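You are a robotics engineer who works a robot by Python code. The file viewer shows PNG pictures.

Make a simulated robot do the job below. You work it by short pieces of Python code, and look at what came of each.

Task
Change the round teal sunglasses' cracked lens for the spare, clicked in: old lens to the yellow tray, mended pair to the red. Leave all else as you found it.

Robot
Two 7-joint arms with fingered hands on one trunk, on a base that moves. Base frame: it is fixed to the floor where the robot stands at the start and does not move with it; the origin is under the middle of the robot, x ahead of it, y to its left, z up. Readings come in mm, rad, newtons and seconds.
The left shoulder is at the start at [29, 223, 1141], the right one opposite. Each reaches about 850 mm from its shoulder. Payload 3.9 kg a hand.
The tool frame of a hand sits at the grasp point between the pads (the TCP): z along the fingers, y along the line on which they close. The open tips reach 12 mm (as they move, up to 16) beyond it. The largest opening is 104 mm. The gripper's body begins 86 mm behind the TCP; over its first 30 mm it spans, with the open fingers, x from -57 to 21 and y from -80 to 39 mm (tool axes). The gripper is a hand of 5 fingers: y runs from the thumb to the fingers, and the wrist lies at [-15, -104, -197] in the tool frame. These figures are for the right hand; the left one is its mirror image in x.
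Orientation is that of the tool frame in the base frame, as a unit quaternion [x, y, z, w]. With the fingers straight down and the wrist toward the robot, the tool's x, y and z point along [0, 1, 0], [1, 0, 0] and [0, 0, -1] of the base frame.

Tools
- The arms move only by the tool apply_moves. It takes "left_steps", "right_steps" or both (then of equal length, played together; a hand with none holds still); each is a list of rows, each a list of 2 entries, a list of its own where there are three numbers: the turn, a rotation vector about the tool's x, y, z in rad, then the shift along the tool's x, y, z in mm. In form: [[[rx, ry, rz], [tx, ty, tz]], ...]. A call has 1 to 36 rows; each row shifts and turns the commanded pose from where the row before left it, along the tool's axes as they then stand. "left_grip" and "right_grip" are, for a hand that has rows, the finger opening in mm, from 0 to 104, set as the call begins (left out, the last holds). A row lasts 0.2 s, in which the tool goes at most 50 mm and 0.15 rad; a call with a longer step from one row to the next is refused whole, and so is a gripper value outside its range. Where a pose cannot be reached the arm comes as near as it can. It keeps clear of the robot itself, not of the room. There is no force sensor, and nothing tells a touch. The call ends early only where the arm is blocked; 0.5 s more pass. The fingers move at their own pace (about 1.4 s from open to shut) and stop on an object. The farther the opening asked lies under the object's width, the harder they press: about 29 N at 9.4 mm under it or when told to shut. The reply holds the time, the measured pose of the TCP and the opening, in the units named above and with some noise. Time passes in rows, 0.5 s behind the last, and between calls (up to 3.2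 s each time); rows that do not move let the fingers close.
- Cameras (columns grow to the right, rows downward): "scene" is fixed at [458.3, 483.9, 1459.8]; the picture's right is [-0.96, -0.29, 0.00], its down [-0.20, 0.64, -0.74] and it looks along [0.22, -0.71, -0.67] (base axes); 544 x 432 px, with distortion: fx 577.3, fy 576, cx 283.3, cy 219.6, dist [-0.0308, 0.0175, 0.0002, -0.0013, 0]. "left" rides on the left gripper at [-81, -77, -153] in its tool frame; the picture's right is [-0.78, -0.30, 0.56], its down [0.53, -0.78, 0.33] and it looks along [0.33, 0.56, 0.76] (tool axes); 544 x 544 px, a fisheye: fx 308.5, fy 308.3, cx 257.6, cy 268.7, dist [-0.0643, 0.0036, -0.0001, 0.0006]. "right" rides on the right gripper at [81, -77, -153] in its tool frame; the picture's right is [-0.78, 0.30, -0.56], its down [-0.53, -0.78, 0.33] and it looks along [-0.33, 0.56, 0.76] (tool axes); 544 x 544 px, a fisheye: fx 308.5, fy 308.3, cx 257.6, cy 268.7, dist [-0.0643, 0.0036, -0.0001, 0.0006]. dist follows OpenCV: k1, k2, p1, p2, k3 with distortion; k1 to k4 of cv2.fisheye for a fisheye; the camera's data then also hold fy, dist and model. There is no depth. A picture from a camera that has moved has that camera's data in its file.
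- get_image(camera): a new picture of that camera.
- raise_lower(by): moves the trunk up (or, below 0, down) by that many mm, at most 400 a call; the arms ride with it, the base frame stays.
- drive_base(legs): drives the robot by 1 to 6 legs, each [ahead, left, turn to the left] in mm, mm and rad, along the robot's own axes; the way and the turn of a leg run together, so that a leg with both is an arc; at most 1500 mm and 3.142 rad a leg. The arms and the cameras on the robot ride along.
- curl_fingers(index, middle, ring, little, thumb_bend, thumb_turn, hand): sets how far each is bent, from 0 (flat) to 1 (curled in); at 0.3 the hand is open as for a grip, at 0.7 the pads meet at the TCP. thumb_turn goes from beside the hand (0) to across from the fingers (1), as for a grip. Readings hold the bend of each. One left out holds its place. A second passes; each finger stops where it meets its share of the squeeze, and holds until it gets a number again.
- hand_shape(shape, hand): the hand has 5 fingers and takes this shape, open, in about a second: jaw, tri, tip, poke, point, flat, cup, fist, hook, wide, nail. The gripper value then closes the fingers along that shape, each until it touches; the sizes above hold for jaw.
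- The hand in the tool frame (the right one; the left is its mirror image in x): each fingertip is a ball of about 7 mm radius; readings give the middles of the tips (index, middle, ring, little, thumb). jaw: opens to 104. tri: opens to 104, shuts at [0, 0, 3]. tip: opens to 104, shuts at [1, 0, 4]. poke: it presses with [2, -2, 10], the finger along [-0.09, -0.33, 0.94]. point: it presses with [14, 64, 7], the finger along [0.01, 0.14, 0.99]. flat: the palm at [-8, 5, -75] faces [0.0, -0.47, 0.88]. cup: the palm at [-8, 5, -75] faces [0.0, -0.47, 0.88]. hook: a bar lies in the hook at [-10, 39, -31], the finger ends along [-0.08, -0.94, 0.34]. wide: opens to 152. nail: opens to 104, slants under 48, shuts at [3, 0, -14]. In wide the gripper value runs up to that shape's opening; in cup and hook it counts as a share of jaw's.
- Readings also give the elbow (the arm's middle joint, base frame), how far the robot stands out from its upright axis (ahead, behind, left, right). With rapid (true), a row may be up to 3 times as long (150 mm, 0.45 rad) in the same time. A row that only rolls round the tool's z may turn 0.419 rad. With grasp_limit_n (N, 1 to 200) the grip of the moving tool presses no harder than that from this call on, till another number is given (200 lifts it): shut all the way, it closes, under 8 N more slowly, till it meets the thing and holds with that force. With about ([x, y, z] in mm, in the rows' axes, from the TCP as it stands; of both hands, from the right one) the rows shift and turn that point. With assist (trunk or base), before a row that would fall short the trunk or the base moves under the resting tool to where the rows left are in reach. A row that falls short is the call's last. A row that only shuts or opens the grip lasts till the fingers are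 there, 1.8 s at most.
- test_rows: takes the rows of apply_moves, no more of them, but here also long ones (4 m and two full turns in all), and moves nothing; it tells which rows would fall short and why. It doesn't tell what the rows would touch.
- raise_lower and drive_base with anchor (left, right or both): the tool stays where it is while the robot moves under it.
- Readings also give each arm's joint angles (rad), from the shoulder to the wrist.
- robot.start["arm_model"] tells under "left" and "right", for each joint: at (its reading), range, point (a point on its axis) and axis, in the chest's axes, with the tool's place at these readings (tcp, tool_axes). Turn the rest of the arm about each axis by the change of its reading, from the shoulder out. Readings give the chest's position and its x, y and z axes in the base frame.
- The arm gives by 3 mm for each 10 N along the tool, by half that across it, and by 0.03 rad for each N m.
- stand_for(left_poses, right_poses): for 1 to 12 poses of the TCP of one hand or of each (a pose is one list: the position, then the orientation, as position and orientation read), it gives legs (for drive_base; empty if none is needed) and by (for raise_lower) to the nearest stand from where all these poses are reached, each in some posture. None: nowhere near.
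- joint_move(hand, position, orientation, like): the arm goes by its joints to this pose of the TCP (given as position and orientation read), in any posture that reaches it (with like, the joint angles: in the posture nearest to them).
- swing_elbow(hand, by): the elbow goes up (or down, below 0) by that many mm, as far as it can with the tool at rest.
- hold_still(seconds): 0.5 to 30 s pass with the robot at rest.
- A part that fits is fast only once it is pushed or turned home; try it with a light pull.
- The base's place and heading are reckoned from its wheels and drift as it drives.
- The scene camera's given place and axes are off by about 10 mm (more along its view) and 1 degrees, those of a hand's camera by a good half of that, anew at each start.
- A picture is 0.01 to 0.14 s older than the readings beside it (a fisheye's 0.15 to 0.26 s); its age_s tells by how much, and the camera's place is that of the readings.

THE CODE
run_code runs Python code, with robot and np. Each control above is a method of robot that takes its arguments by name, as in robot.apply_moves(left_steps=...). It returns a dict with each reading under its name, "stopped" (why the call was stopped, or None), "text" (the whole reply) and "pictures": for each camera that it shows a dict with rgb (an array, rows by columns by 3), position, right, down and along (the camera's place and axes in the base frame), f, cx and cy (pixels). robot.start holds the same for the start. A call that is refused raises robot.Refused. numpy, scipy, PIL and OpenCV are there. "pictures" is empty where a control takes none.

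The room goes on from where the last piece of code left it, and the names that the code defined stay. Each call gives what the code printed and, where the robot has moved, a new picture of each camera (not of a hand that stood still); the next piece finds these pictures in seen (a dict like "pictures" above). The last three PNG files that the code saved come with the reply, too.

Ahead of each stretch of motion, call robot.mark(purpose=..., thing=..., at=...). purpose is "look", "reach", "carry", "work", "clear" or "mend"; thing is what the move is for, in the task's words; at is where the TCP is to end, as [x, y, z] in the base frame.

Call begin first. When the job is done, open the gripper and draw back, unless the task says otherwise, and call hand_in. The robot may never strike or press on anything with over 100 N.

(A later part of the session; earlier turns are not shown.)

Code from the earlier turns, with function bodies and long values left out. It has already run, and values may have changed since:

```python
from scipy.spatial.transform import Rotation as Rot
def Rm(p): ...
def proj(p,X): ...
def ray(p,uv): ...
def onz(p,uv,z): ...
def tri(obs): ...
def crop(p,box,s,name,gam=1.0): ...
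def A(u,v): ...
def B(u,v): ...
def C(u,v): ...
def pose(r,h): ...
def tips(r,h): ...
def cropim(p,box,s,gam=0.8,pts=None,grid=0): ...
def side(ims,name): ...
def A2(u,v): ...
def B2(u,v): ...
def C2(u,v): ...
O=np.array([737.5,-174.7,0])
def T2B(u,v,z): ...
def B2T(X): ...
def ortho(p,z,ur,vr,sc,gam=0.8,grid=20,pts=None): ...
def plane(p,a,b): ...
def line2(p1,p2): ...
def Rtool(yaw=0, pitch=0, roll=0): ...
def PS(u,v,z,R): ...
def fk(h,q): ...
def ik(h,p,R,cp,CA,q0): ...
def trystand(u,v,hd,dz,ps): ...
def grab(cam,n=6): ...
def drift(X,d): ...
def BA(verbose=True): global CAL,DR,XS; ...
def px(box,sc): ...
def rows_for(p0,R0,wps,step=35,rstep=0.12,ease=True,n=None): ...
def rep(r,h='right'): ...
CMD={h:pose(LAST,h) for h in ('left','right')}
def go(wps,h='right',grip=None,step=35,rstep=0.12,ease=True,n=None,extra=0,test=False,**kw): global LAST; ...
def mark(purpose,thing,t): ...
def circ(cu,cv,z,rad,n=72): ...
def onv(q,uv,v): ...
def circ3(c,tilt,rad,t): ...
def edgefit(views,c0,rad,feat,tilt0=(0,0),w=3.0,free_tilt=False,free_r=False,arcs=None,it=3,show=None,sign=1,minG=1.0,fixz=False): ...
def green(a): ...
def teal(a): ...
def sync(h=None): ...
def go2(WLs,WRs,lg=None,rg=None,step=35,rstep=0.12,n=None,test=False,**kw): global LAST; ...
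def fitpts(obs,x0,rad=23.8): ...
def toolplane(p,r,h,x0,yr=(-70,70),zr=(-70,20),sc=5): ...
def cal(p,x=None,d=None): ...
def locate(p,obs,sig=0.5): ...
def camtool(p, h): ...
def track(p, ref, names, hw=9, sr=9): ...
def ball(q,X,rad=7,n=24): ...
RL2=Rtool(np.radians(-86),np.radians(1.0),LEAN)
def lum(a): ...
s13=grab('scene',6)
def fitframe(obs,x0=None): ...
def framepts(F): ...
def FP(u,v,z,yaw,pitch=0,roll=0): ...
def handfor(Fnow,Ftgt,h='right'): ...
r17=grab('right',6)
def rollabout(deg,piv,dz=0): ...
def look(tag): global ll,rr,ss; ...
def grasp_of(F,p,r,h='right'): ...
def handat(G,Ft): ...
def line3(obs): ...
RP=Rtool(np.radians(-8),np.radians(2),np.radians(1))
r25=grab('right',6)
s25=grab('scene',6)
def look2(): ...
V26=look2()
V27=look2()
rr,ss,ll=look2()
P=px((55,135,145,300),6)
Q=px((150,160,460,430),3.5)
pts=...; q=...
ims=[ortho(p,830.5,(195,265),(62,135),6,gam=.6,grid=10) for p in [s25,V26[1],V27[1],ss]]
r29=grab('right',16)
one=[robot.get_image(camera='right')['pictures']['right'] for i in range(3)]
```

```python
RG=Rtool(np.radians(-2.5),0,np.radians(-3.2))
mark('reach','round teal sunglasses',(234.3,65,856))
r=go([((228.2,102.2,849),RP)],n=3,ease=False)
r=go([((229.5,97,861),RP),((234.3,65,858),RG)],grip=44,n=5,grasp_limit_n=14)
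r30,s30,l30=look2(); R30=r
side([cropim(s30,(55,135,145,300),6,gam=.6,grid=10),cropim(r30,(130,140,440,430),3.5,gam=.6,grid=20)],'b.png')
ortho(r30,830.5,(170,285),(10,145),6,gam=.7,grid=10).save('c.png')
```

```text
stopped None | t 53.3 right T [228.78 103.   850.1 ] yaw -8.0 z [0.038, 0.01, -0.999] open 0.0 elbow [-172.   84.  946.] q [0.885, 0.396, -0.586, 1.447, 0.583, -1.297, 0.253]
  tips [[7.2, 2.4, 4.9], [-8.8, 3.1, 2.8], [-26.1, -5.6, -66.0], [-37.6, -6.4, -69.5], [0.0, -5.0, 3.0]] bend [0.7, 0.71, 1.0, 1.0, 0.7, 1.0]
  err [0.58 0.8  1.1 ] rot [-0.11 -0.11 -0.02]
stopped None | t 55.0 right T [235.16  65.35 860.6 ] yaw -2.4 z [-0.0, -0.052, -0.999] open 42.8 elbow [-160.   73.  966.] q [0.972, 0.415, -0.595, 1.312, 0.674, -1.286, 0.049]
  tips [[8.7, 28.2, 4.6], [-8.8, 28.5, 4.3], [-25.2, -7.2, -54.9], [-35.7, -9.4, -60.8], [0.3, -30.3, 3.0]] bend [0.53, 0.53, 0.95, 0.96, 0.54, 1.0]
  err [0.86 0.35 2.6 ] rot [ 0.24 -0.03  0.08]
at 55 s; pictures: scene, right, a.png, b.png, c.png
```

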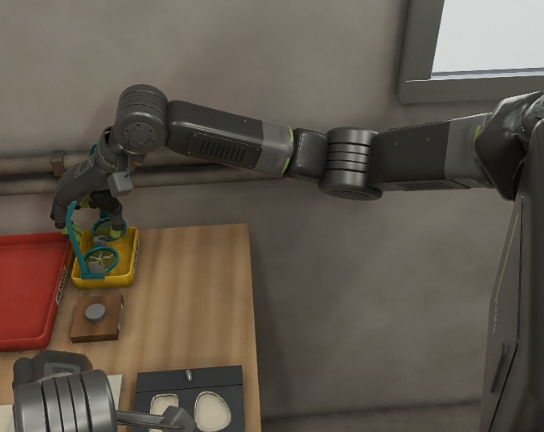

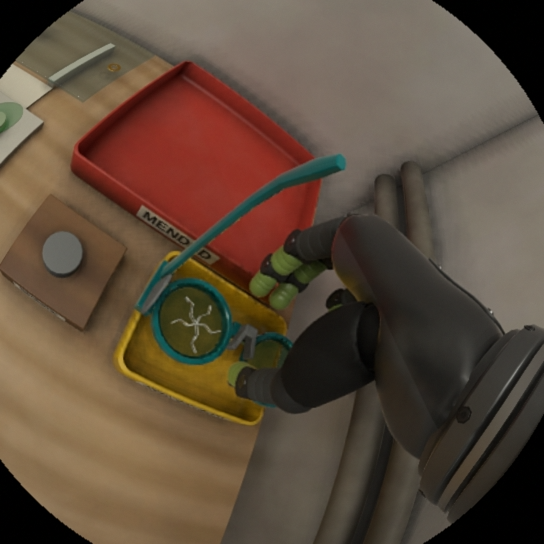

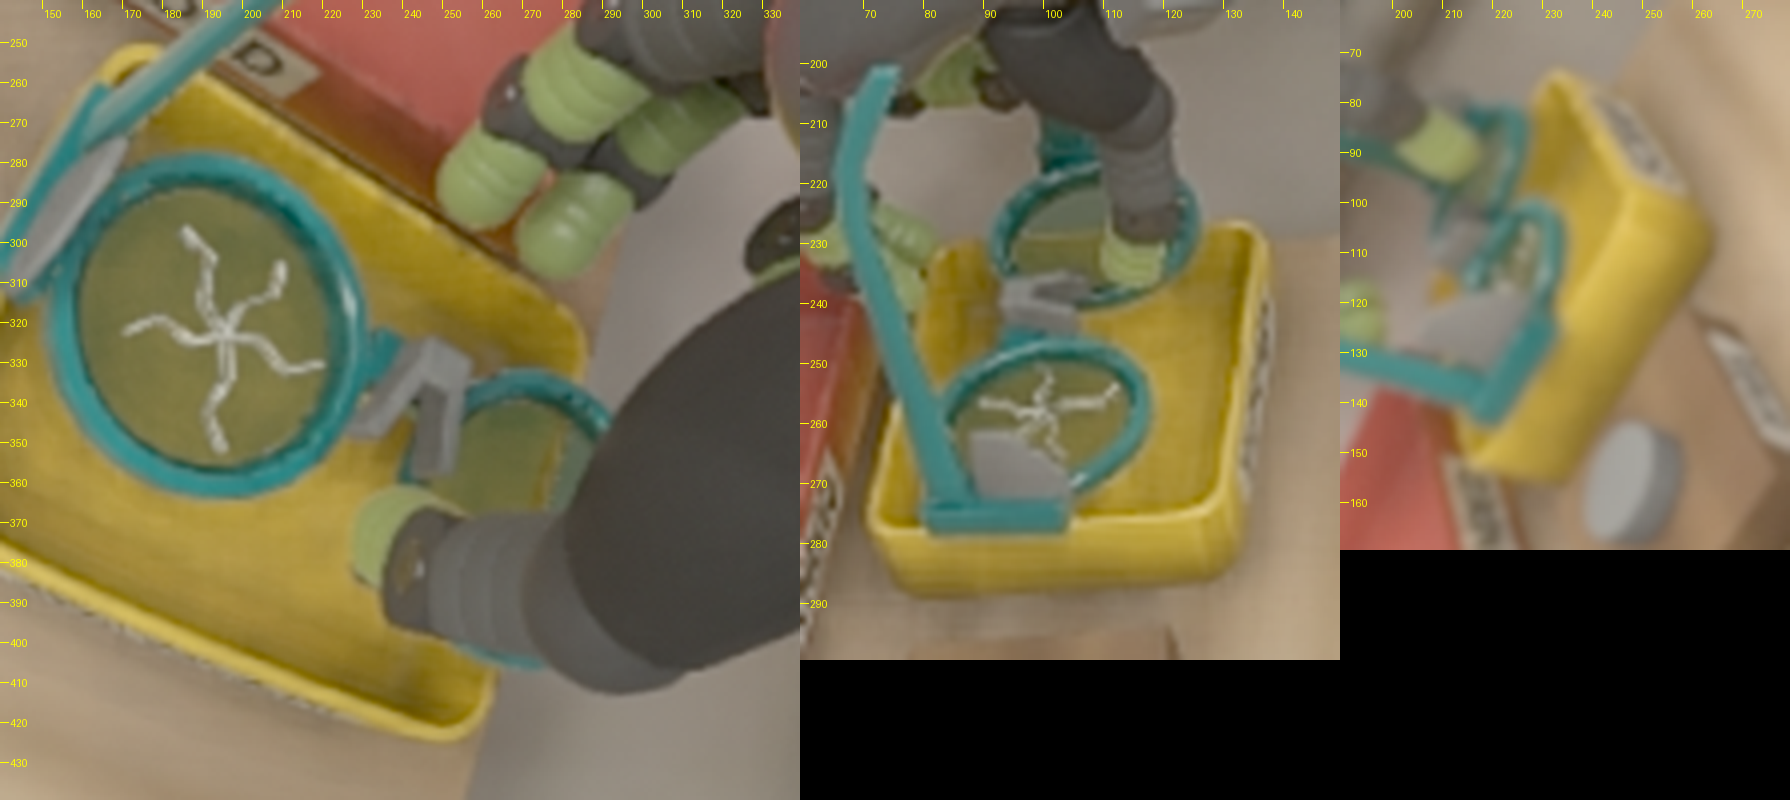

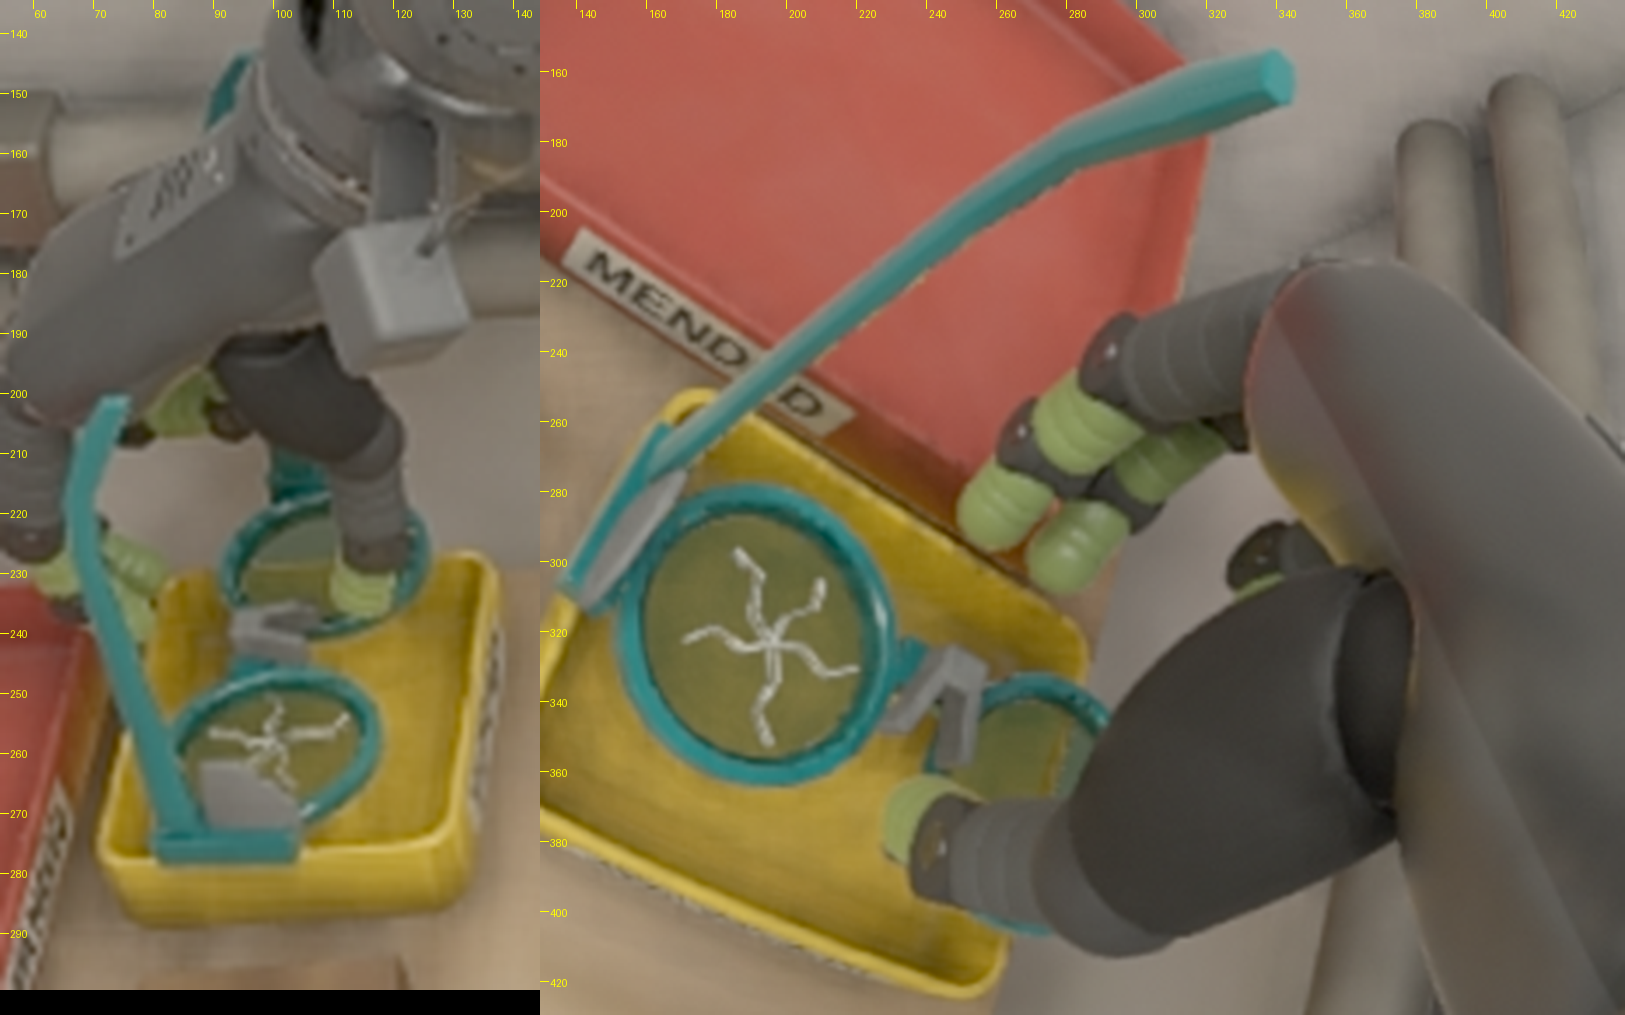

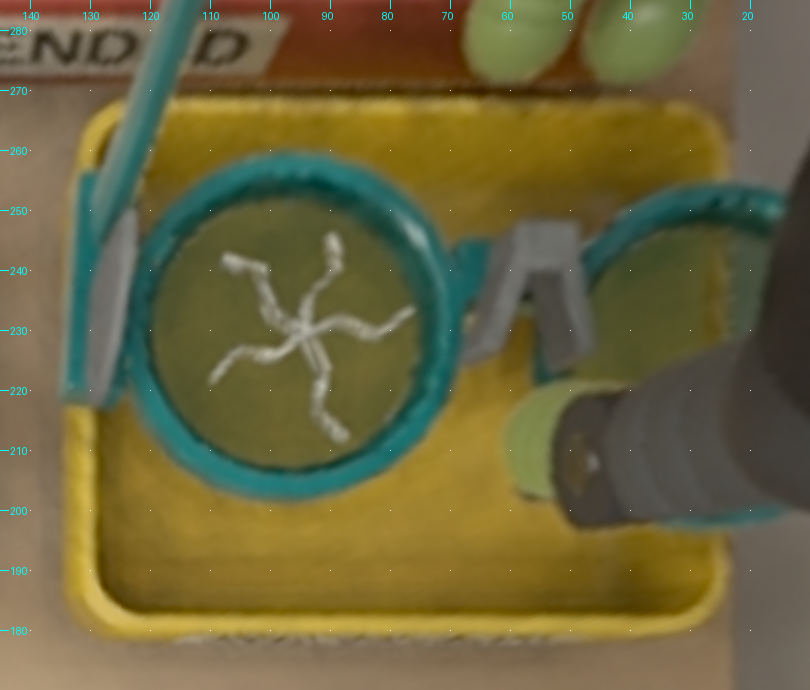

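```python
def toolof(p,h='right'):
    # tool pose from the (averaged) nominal camera data of a picture
    s=1 if h=='right' else -1
    Mw=np.array([p['right'],p['down'],p['along']])
    Mt=MT[h]; R=Mw.T@Mt; u_,_,vt=np.linalg.svd(R); R=u_@vt
    return np.array(p['position'])-R@CT[h],R
MT={};CT={}
for h in ['right','left']:
    Ms=[];Cs=[]
    for i in range(12):
        g=robot.get_image(camera=h); p=g['pictures'][h]
        P_,R_=pose(g,h); Ms.append(np.array([p['right'],p['down'],p['along']])@R_); Cs.append(R_.T@(np.array(p['position'])-P_))
    MT[h]=np.mean(Ms,0); CT[h]=np.mean(Cs,0); print(h,MT[h].round(3),CT[h],np.std(Cs,0))
Pt,Rt=toolof(r30); print(B2T(Pt))
x=edgefit([r30],np.r_[230,97,830.],27.8,teal,fixz=True,show='a.png')
x=edgefit([r30,s30],np.r_[230,97,830.],27.8,teal)
P=px((55,135,145,300),6); Q=px((130,140,440,430),3.5)
F30=fitframe([(s30,'tipL',P(116,403)),(r30,'tipL',Q(1277-540,78)),(r30,'crack',Q(772-540,645)),(s30,'crack',P(272,742)),(r30,'nose',Q(955-540,668)),(s30,'nose',P(243,622))],np.r_[228.5,98,826.5,0,0,0])
q=cal(r30); pts=np.concatenate([proj(q,ball(q,Pt+Rt@np.array(t))) for t in np.array(R30['right_fingertips'])[[0,1,4]]])
cropim(r30,(140,240,340,440),5,gam=.6,pts=np.r_[pts,proj(q,framepts(F30))]).save('b.png')
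```

```text
Traceback (most recent call last):
  File "code85", line 12, in <module>
    P_,R_=pose(g,h); Ms.append(np.array([p['right'],p['down'],p['along']])@R_); Cs.append(R_.T@(np.array(p['position'])-P_))
          ~~~~^^^^^
  File "code4", line 3, in pose
    def pose(r,h): return np.array(r[h+'_position'],float),Rot.from_quat(r[h+'_orientation']).as_matrix()
                                   ~^^^^^^^^^^^^^^^
KeyError: 'right_position'
at 55 s; pictures: none, as the robot has not moved
```

```python
g=robot.start
for h in ['right','left']:
    p=g['pictures'][h]; P_,R_=pose(g,h); MT[h]=np.array([p['right'],p['down'],p['along']])@R_; CT[h]=R_.T@(np.array(p['position'])-P_); print(h,MT[h].round(3),CT[h])
Pt,Rt=toolof(r30); print(B2T(Pt))
x=edgefit([r30],np.r_[230,97,830.],27.8,teal,fixz=True,show='a.png')
x=edgefit([r30,s30],np.r_[230,97,830.],27.8,teal)
P=px((55,135,145,300),6); Q=px((130,140,440,430),3.5)
F30=fitframe([(s30,'tipL',P(116,403)),(r30,'tipL',Q(1277-540,78)),(r30,'crack',Q(772-540,645)),(s30,'crack',P(272,742)),(r30,'nose',Q(955-540,668)),(s30,'nose',P(243,622))],np.r_[228.5,98,826.5,0,0,0])
q=cal(r30); pts=np.concatenate([proj(q,ball(q,Pt+Rt@np.array(t))) for t in np.array(R30['right_fingertips'])[[0,1,4]]])
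cropim(r30,(140,240,340,440),5,gam=.6,pts=np.r_[pts,proj(q,framepts(F30))]).save('b.png')
```

```text
right [[-0.77  0.3  -0.56]
 [-0.54 -0.78  0.33]
 [-0.34  0.56  0.76]] [  81.11  -75.93 -152.28]
left [[-0.78 -0.29  0.56]
 [ 0.53 -0.78  0.33]
 [ 0.34  0.56  0.76]] [ -81.6   -76.93 -152.08]
[234.96  66.09 860.52]
circle [230.74  96.09 830.  ] tilt [-0. -0.] r 27.8 n [69] med 0.59
circle [230.33  96.86 832.13] tilt [-0. -0.] r 27.8 n [70, 54] med 0.47
frame at [228.88  97.8  828.8 ] yaw,pitch(fwd),roll(left up) [-2.72  0.76  0.2 ] res [-0.4 -0.5 -0.1  0.1 -0.7 -0.4  0.7 -0.3  1.  -0.2  0.6  0.2]
at 55 s; pictures: a.png, b.png
```

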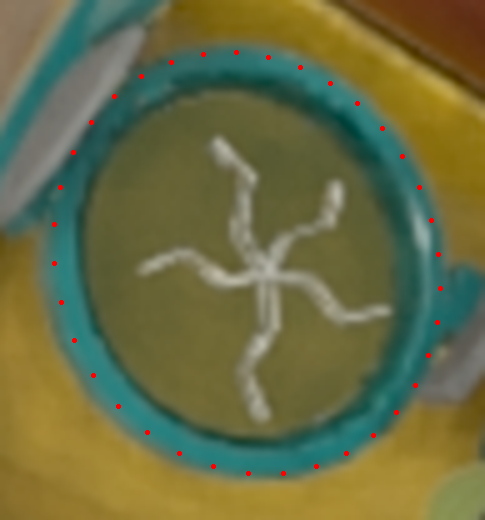

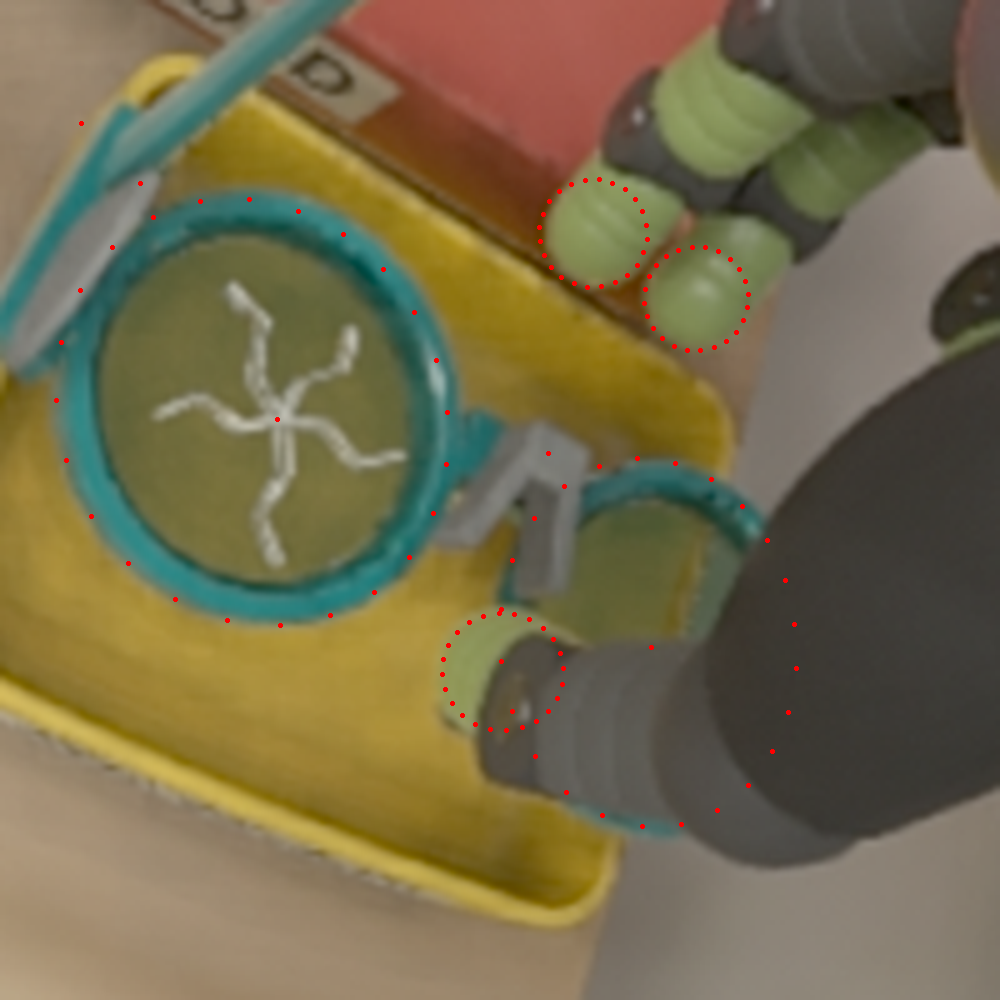

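```python
mark('reach','round teal sunglasses',(234.8,62,839))
r=go([((234.6,61.9,838.2),RG)],n=3)
r=robot.apply_moves(right_steps=[[[0,0,0],[0,0,0]]],right_grip=0,grasp_limit_n=14); LAST=r; rep(r)
r31,s31,l31=look2(); R31=r
side([cropim(s31,(55,135,145,300),6,gam=.6,grid=10),cropim(r31,(130,140,440,430),3.5,gam=.6,grid=20)],'b.png')
```

```text
stopped None | t 56.1 right T [234.16  61.75 839.9 ] yaw -2.3 z [-0.0, -0.059, -0.998] open 42.7 elbow [-161.   72.  960.] q [0.946, 0.412, -0.6, 1.286, 0.658, -1.239, 0.037]
  tips [[8.7, 28.2, 4.6], [-8.8, 28.5, 4.3], [-25.2, -7.2, -54.9], [-35.7, -9.4, -60.8], [0.3, -30.3, 3.0]] bend [0.53, 0.53, 0.95, 0.96, 0.54, 1.0]
  err [-0.44 -0.15  1.7 ] rot [-0.14 -0.18  0.24]
stopped None | t 58.6 right T [234.99  62.15 840.3 ] yaw -2.3 z [-0.0, -0.059, -0.998] open 13.7 elbow [-161.   72.  960.] q [0.946, 0.412, -0.6, 1.288, 0.66, -1.239, 0.035]
  tips [[7.7, 13.1, 3.5], [-8.9, 12.2, 4.6], [-25.1, -5.9, -63.7], [-36.2, -7.7, -69.4], [-0.2, -12.3, 2.4]] bend [0.66, 0.66, 1.0, 1.0, 0.65, 1.0]
at 59 s; pictures: scene, right, a.png, b.png
```

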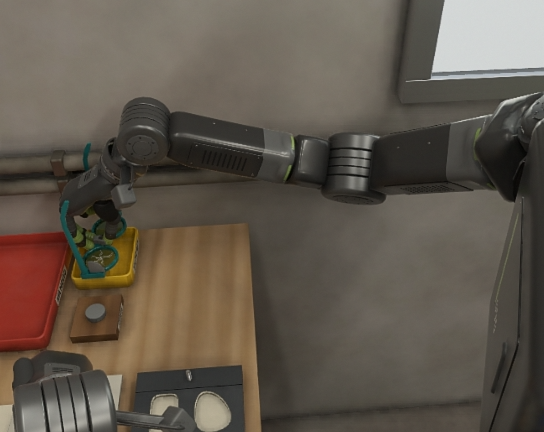

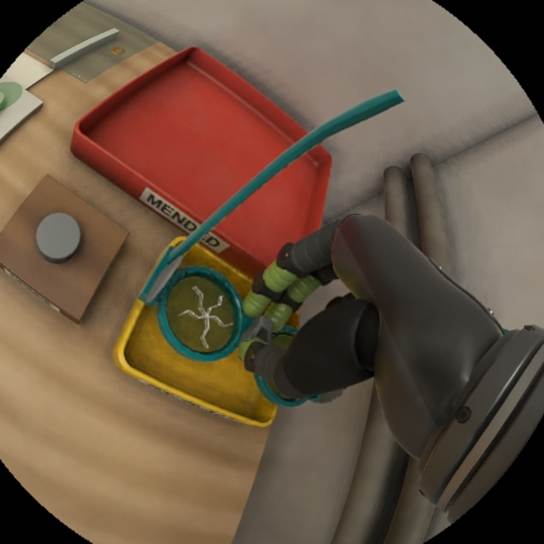

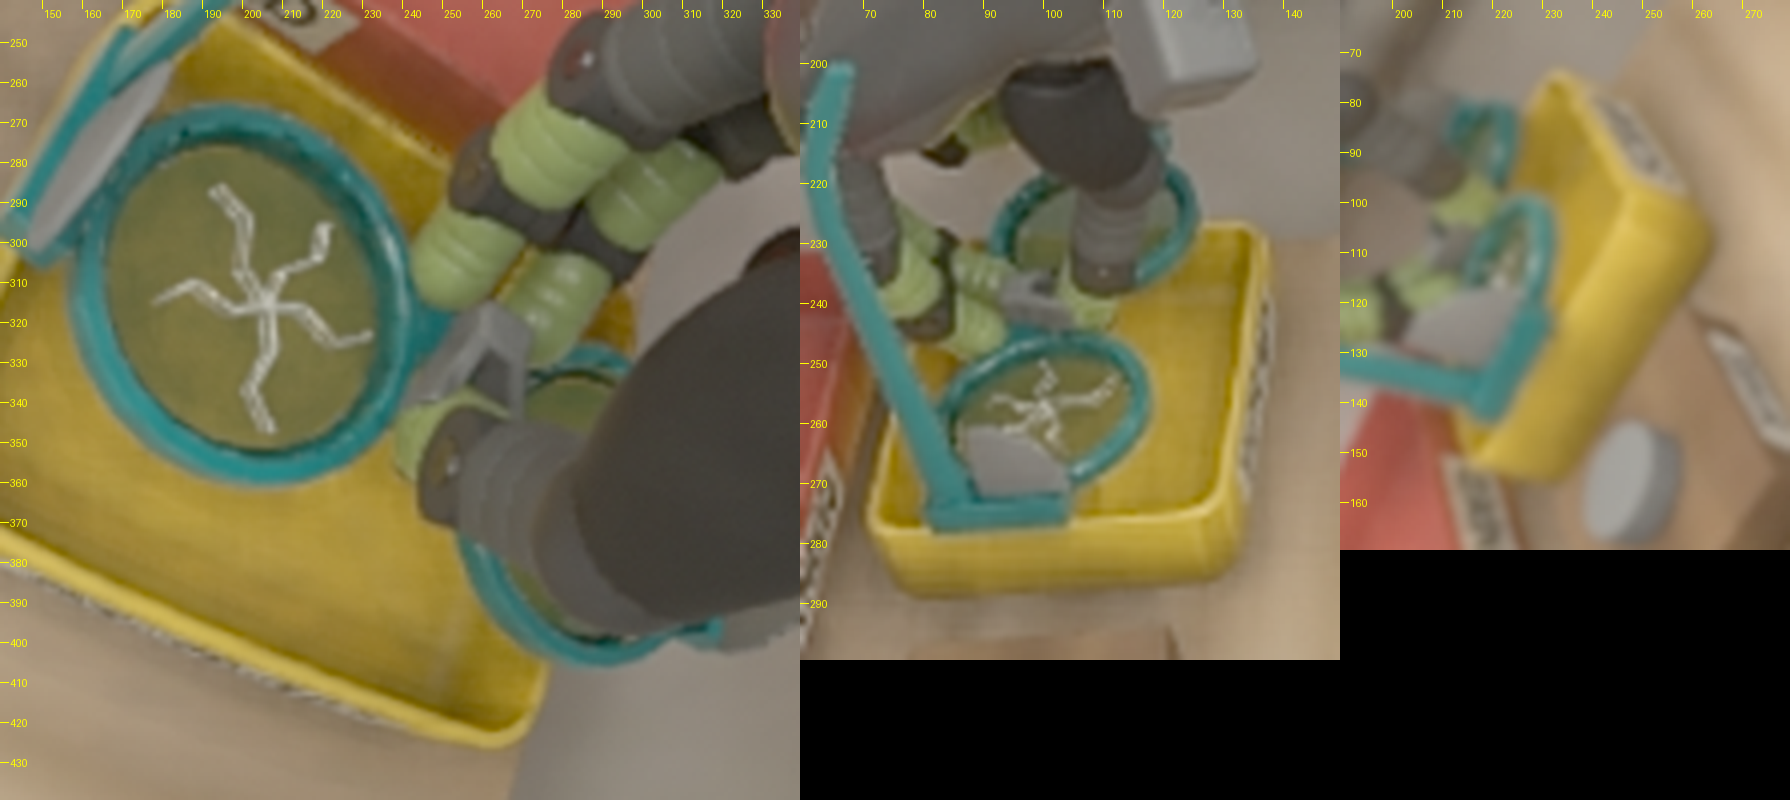

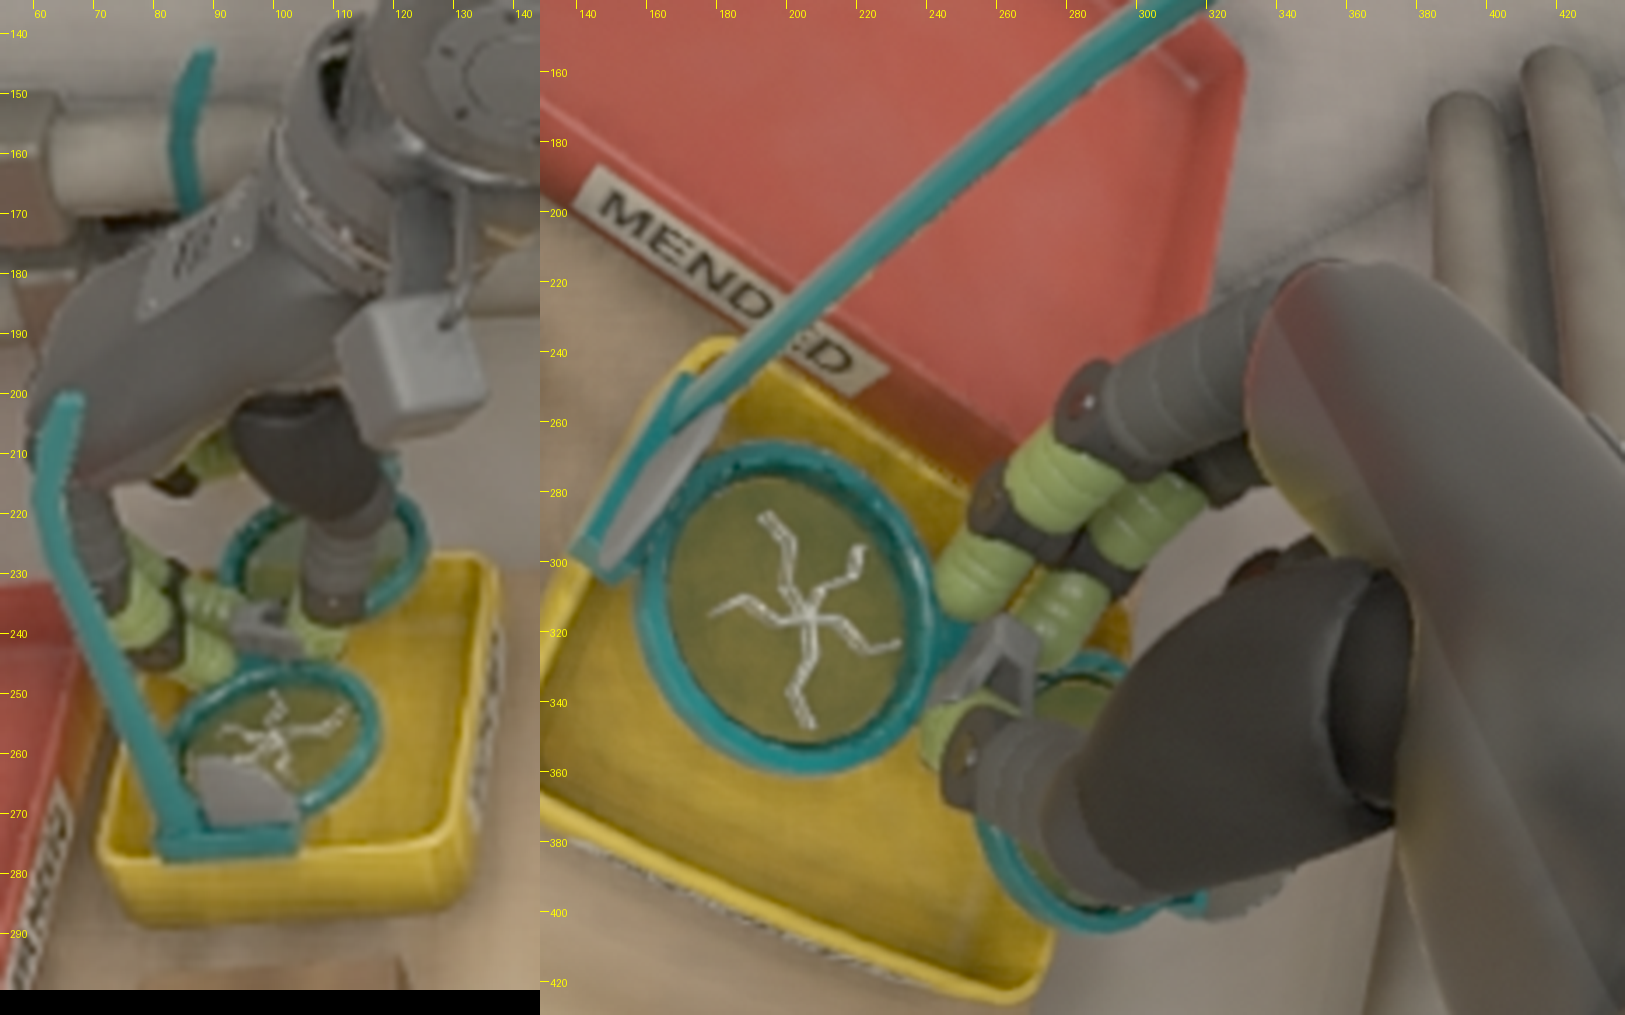

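```python
mark('carry','round teal sunglasses',(232,75,862))
r=go([((234.6,62,850),RG),((232,75,862),RG)],n=4)
r32,s32,l32=look2(); R32=r
side([cropim(s32,(35,125,145,300),5.5,gam=.6,grid=10),cropim(r32,(130,60,460,430),2.6,gam=.6,grid=20)],'b.png')
```

```text
stopped None | t 59.9 right T [230.2   75.85 864.9 ] yaw -2.5 z [-0.0, -0.064, -0.998] open 10.4 elbow [-162.   72.  963.] q [0.96, 0.415, -0.599, 1.363, 0.653, -1.312, 0.082]
  tips [[8.6, 12.3, 3.2], [-7.8, 11.8, 4.0], [-25.4, -4.1, -64.8], [-37.1, -6.2, -70.4], [1.3, -8.7, 1.7]] bend [0.67, 0.67, 1.0, 1.0, 0.66, 1.0]
  err [-1.8   0.85  2.9 ] rot [-0.37 -0.31  0.02]
at 60 s; pictures: scene, right, a.png, b.png
```

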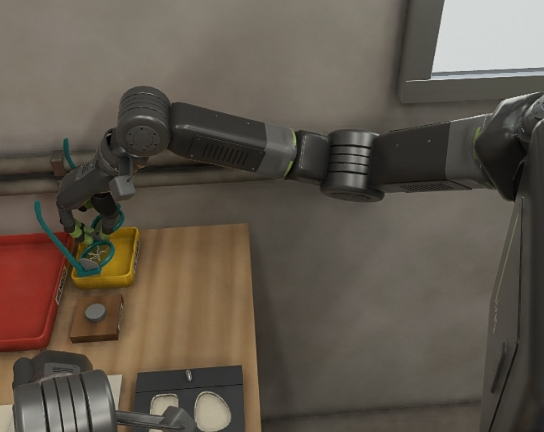

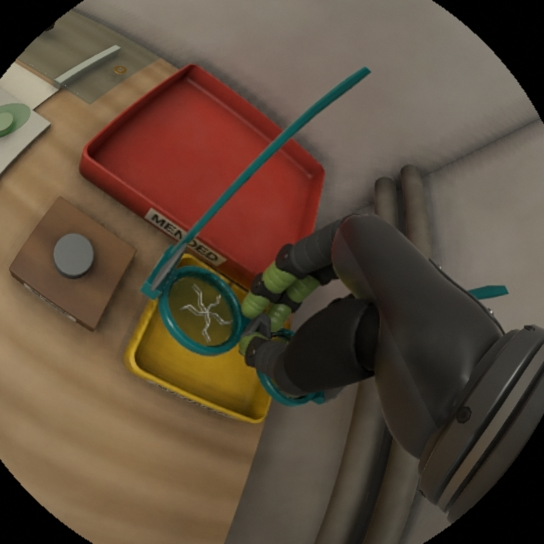

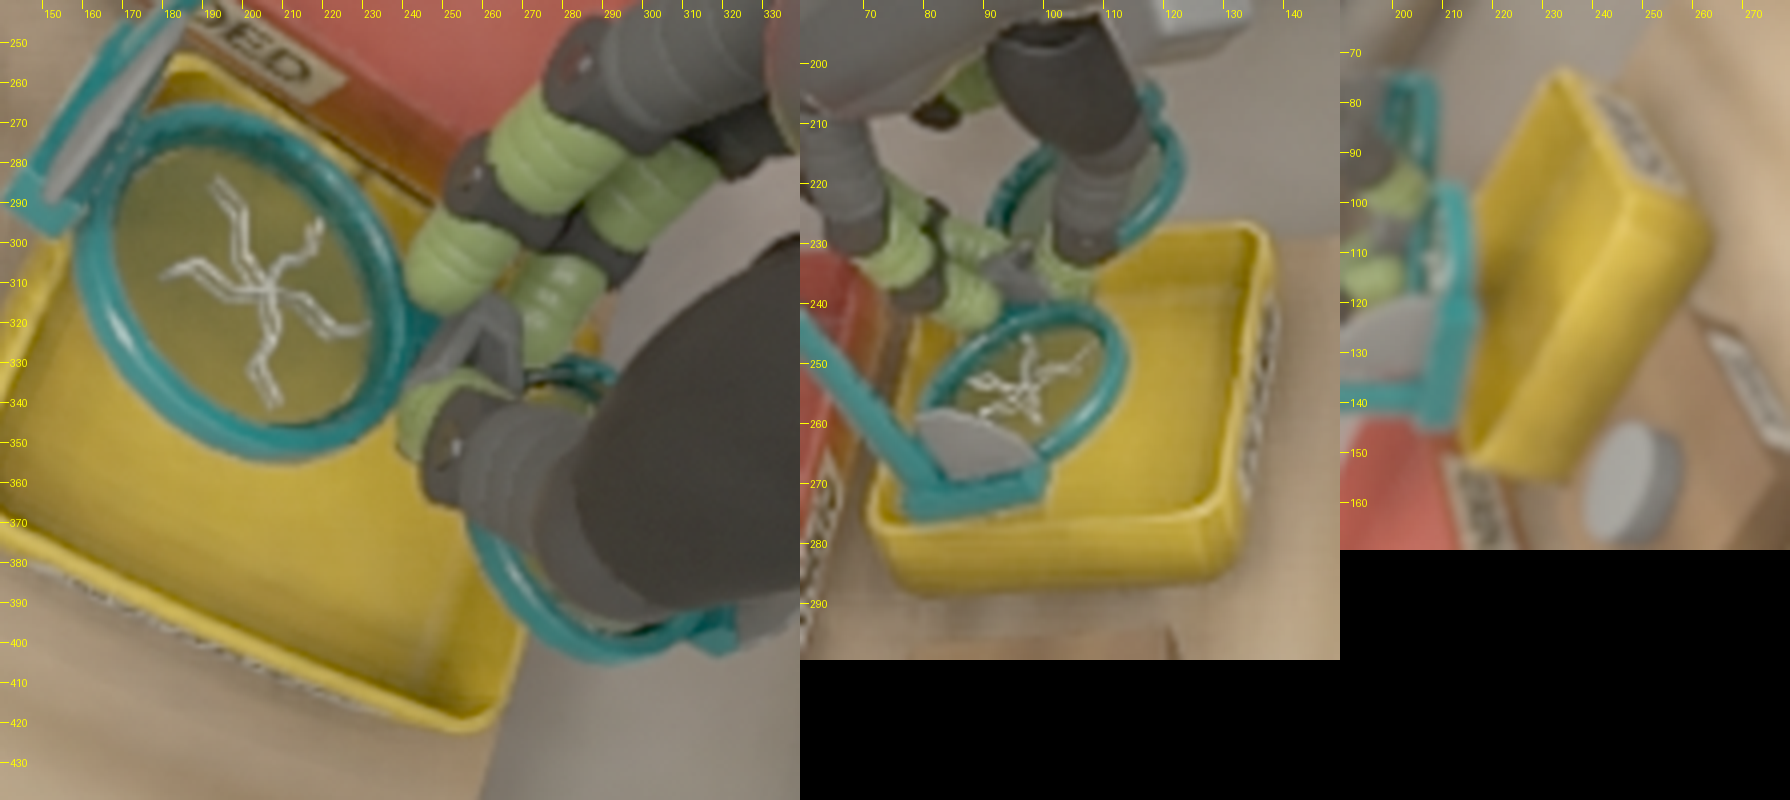

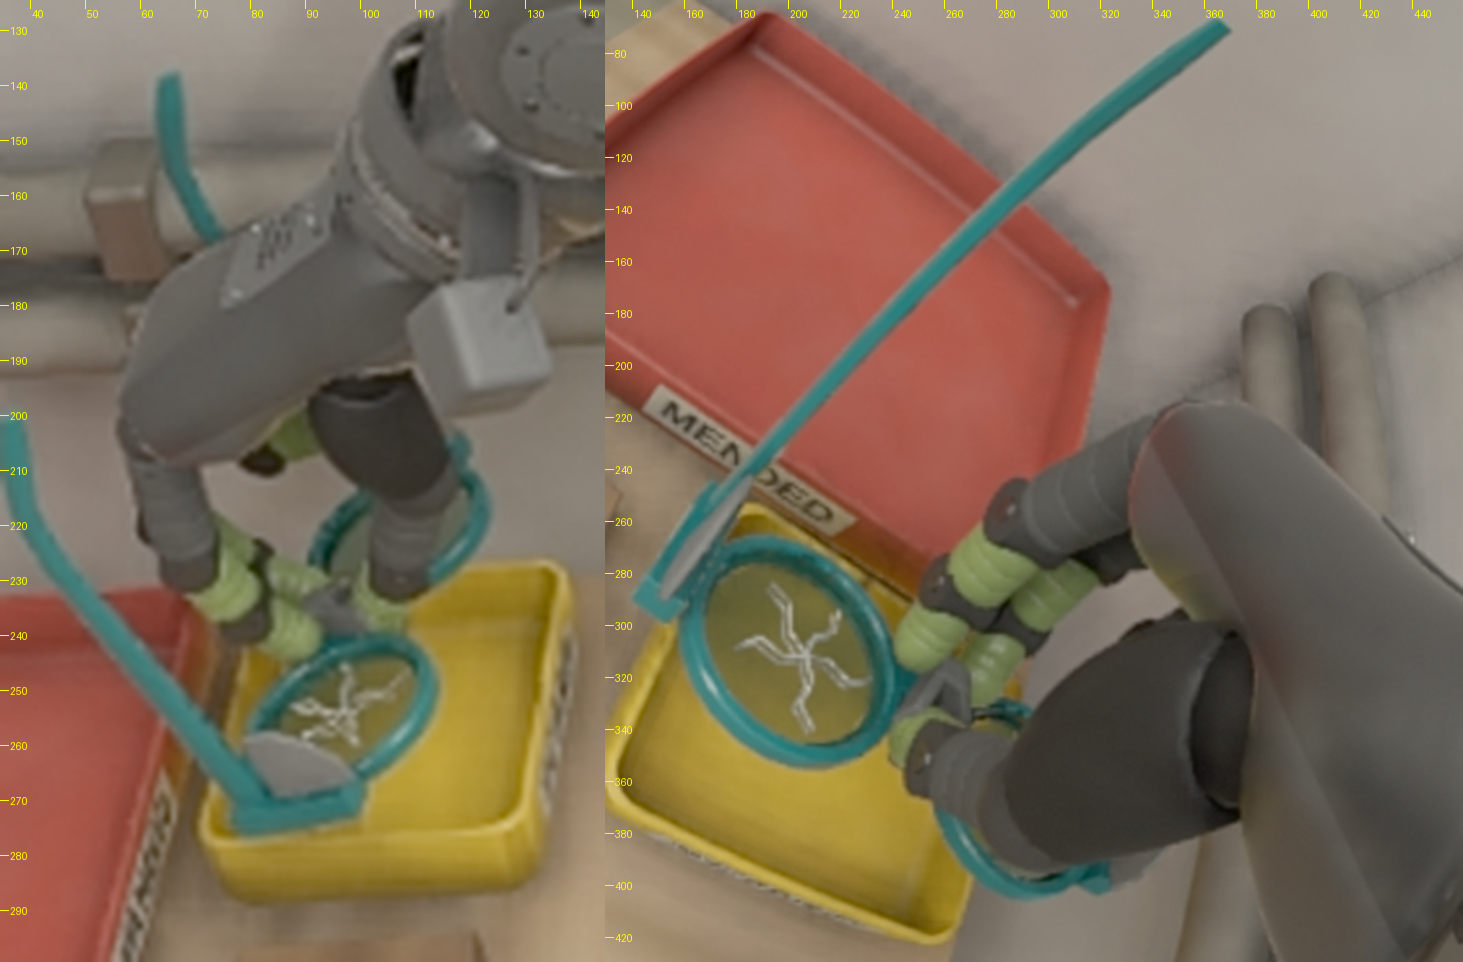

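```python
P=px((35,125,145,300),5.5); Q=px((130,60,460,430),2.6)
F32=fitframe([(s32,'tipL',P(12,418)),(s32,'tipR',P(168,78)),(r32,'tipL',Q(1224-605,25)),(r32,'crack',Q(805-605,657)),(r32,'nose',Q(950-605,672))],np.r_[226,110,852,0,0,0])
q=cal(r32)
side([cropim(r32,(140,240,340,440),4,gam=.6,pts=proj(q,framepts(F32))),cropim(s32,(30,130,150,300),5,gam=.6,pts=proj(cal(s32),framepts(F32)))],'a.png')
Pt,Rt=toolof(r32); G32=(Rt.T@(F32[0]-Pt),Rt.T@F32[1]); print(G32[0],Rot.from_matrix(G32[1]).as_euler('xyz',degrees=True))
tg=handat(G32,FP(224.4,193.1,835,-36,0,0)); print(tg[0],B2T(tg[1][:,2]+O))
go([tg],test=True)
print(B2T(CMD['left'][0]))
```

```text
frame at [226.65 110.85 851.63] yaw,pitch(fwd),roll(left up) [-5.52 16.77 -2.08] res [ 0.1  0.6 -0.2  0.2  0.1  0.1 -0.7 -0.3  0.9  0.2]
[35.87 -6.45  9.09] [-178.56  -17.05   92.01]
[207.43 161.75 846.84] [ 0.22 -0.19 -0.96]
[[232.  75. 862.]
 [230.  82. 861.]
 [227.  93. 859.]
 [224. 105. 857.]
 [220. 118. 854.]
 [216. 132. 852.]
 [212. 144. 850.]
 [210. 154. 848.]
 [207. 162. 847.]]
every row is in reach
right fingertips at the last pose, as now bent (base frame): [[878.0, 62.0, 849.0], [875.0, 46.0, 849.0], [836.0, 38.0, 910.0], [831.0, 27.0, 916.0], [855.0, 58.0, 844.0]]
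[230. 390. 866.]
at 60 s; pictures: scene, a.png
```

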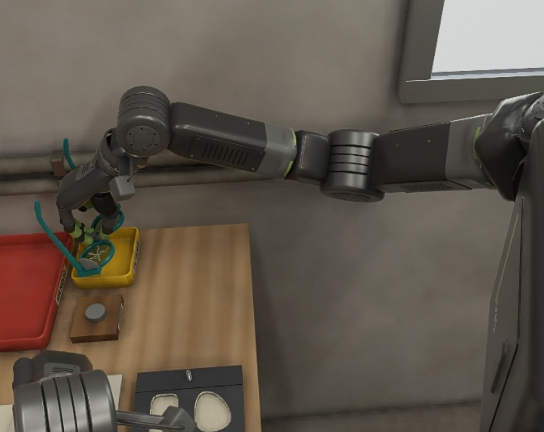

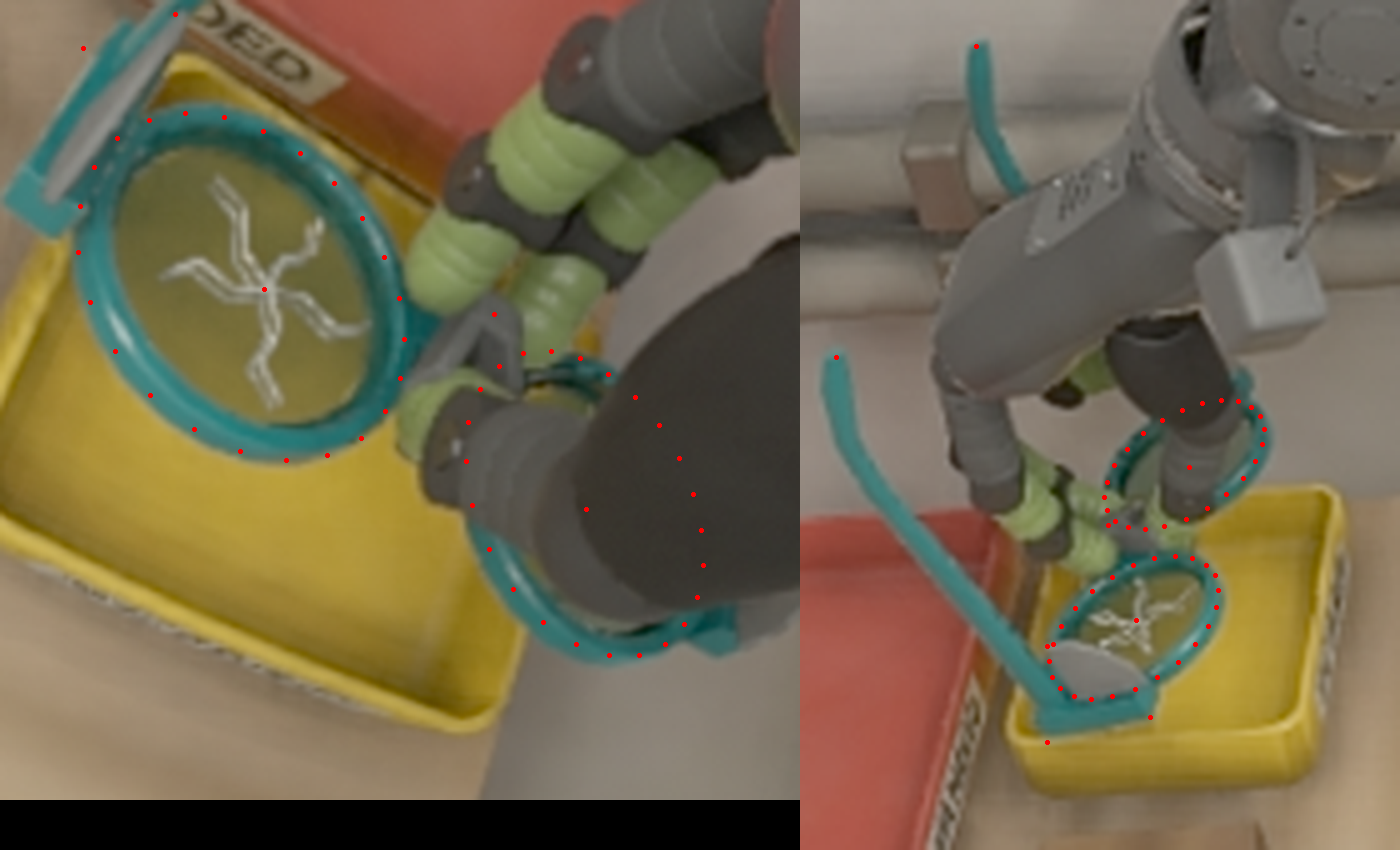

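```python
tg=handat(G32,FP(224.4,193.1,835,-36,0,-1.5))
mid=handat(G32,FP(226,160,850,-22,6,-1.5))
mark('carry','round teal sunglasses',tg[0])
r=go2([((230,440,872),RL2)],[mid,tg],n=9)
r33=grab('right',6); s33=grab('scene',6); l33=grab('left',6); R33=r
side([cropim(s33,(45,160,165,350),5,gam=.6,grid=10),cropim(r33,(110,40,460,440),2.4,gam=.6,grid=20)],'a.png')
cropim(l33,(0,0,544,544),2,gam=.6,grid=20).save('b.png')
```

```text
stopped None | t 62.8 left T [230.45 440.21 873.7 ] yaw -85.9 z [0.425, 0.018, -0.905] open 40.7 elbow [ 66. 807. 939.] q [0.702, 0.681, -0.665, 2.053, 0.77, -1.271, -0.346]
  tips [[0.2, 27.8, 3.8], [9.1, -3.5, -47.3], [24.6, -7.8, -55.9], [35.8, -8.8, -62.0], [-0.4, -29.3, 3.3]] bend [0.53, 0.93, 0.95, 0.96, 0.54, 1.0]
  err [0.45 0.21 1.7 ]
stopped None | t 62.8 right T [207.48 162.72 850.2 ] yaw -32.7 z [0.211, -0.213, -0.954] open 10.4 elbow [-185.  132.  894.] q [0.702, 0.264, -0.731, 1.747, -0.145, -1.485, 0.852]
  tips [[8.6, 12.3, 3.2], [-7.8, 11.8, 4.0], [-25.4, -4.1, -64.8], [-37.1, -6.2, -70.4], [1.3, -8.7, 1.7]] bend [0.67, 0.67, 1.0, 1.0, 0.66, 1.0]
  err [-0.14  0.71  2.44]
at 63 s; pictures: scene, right, left, a.png, b.png
```

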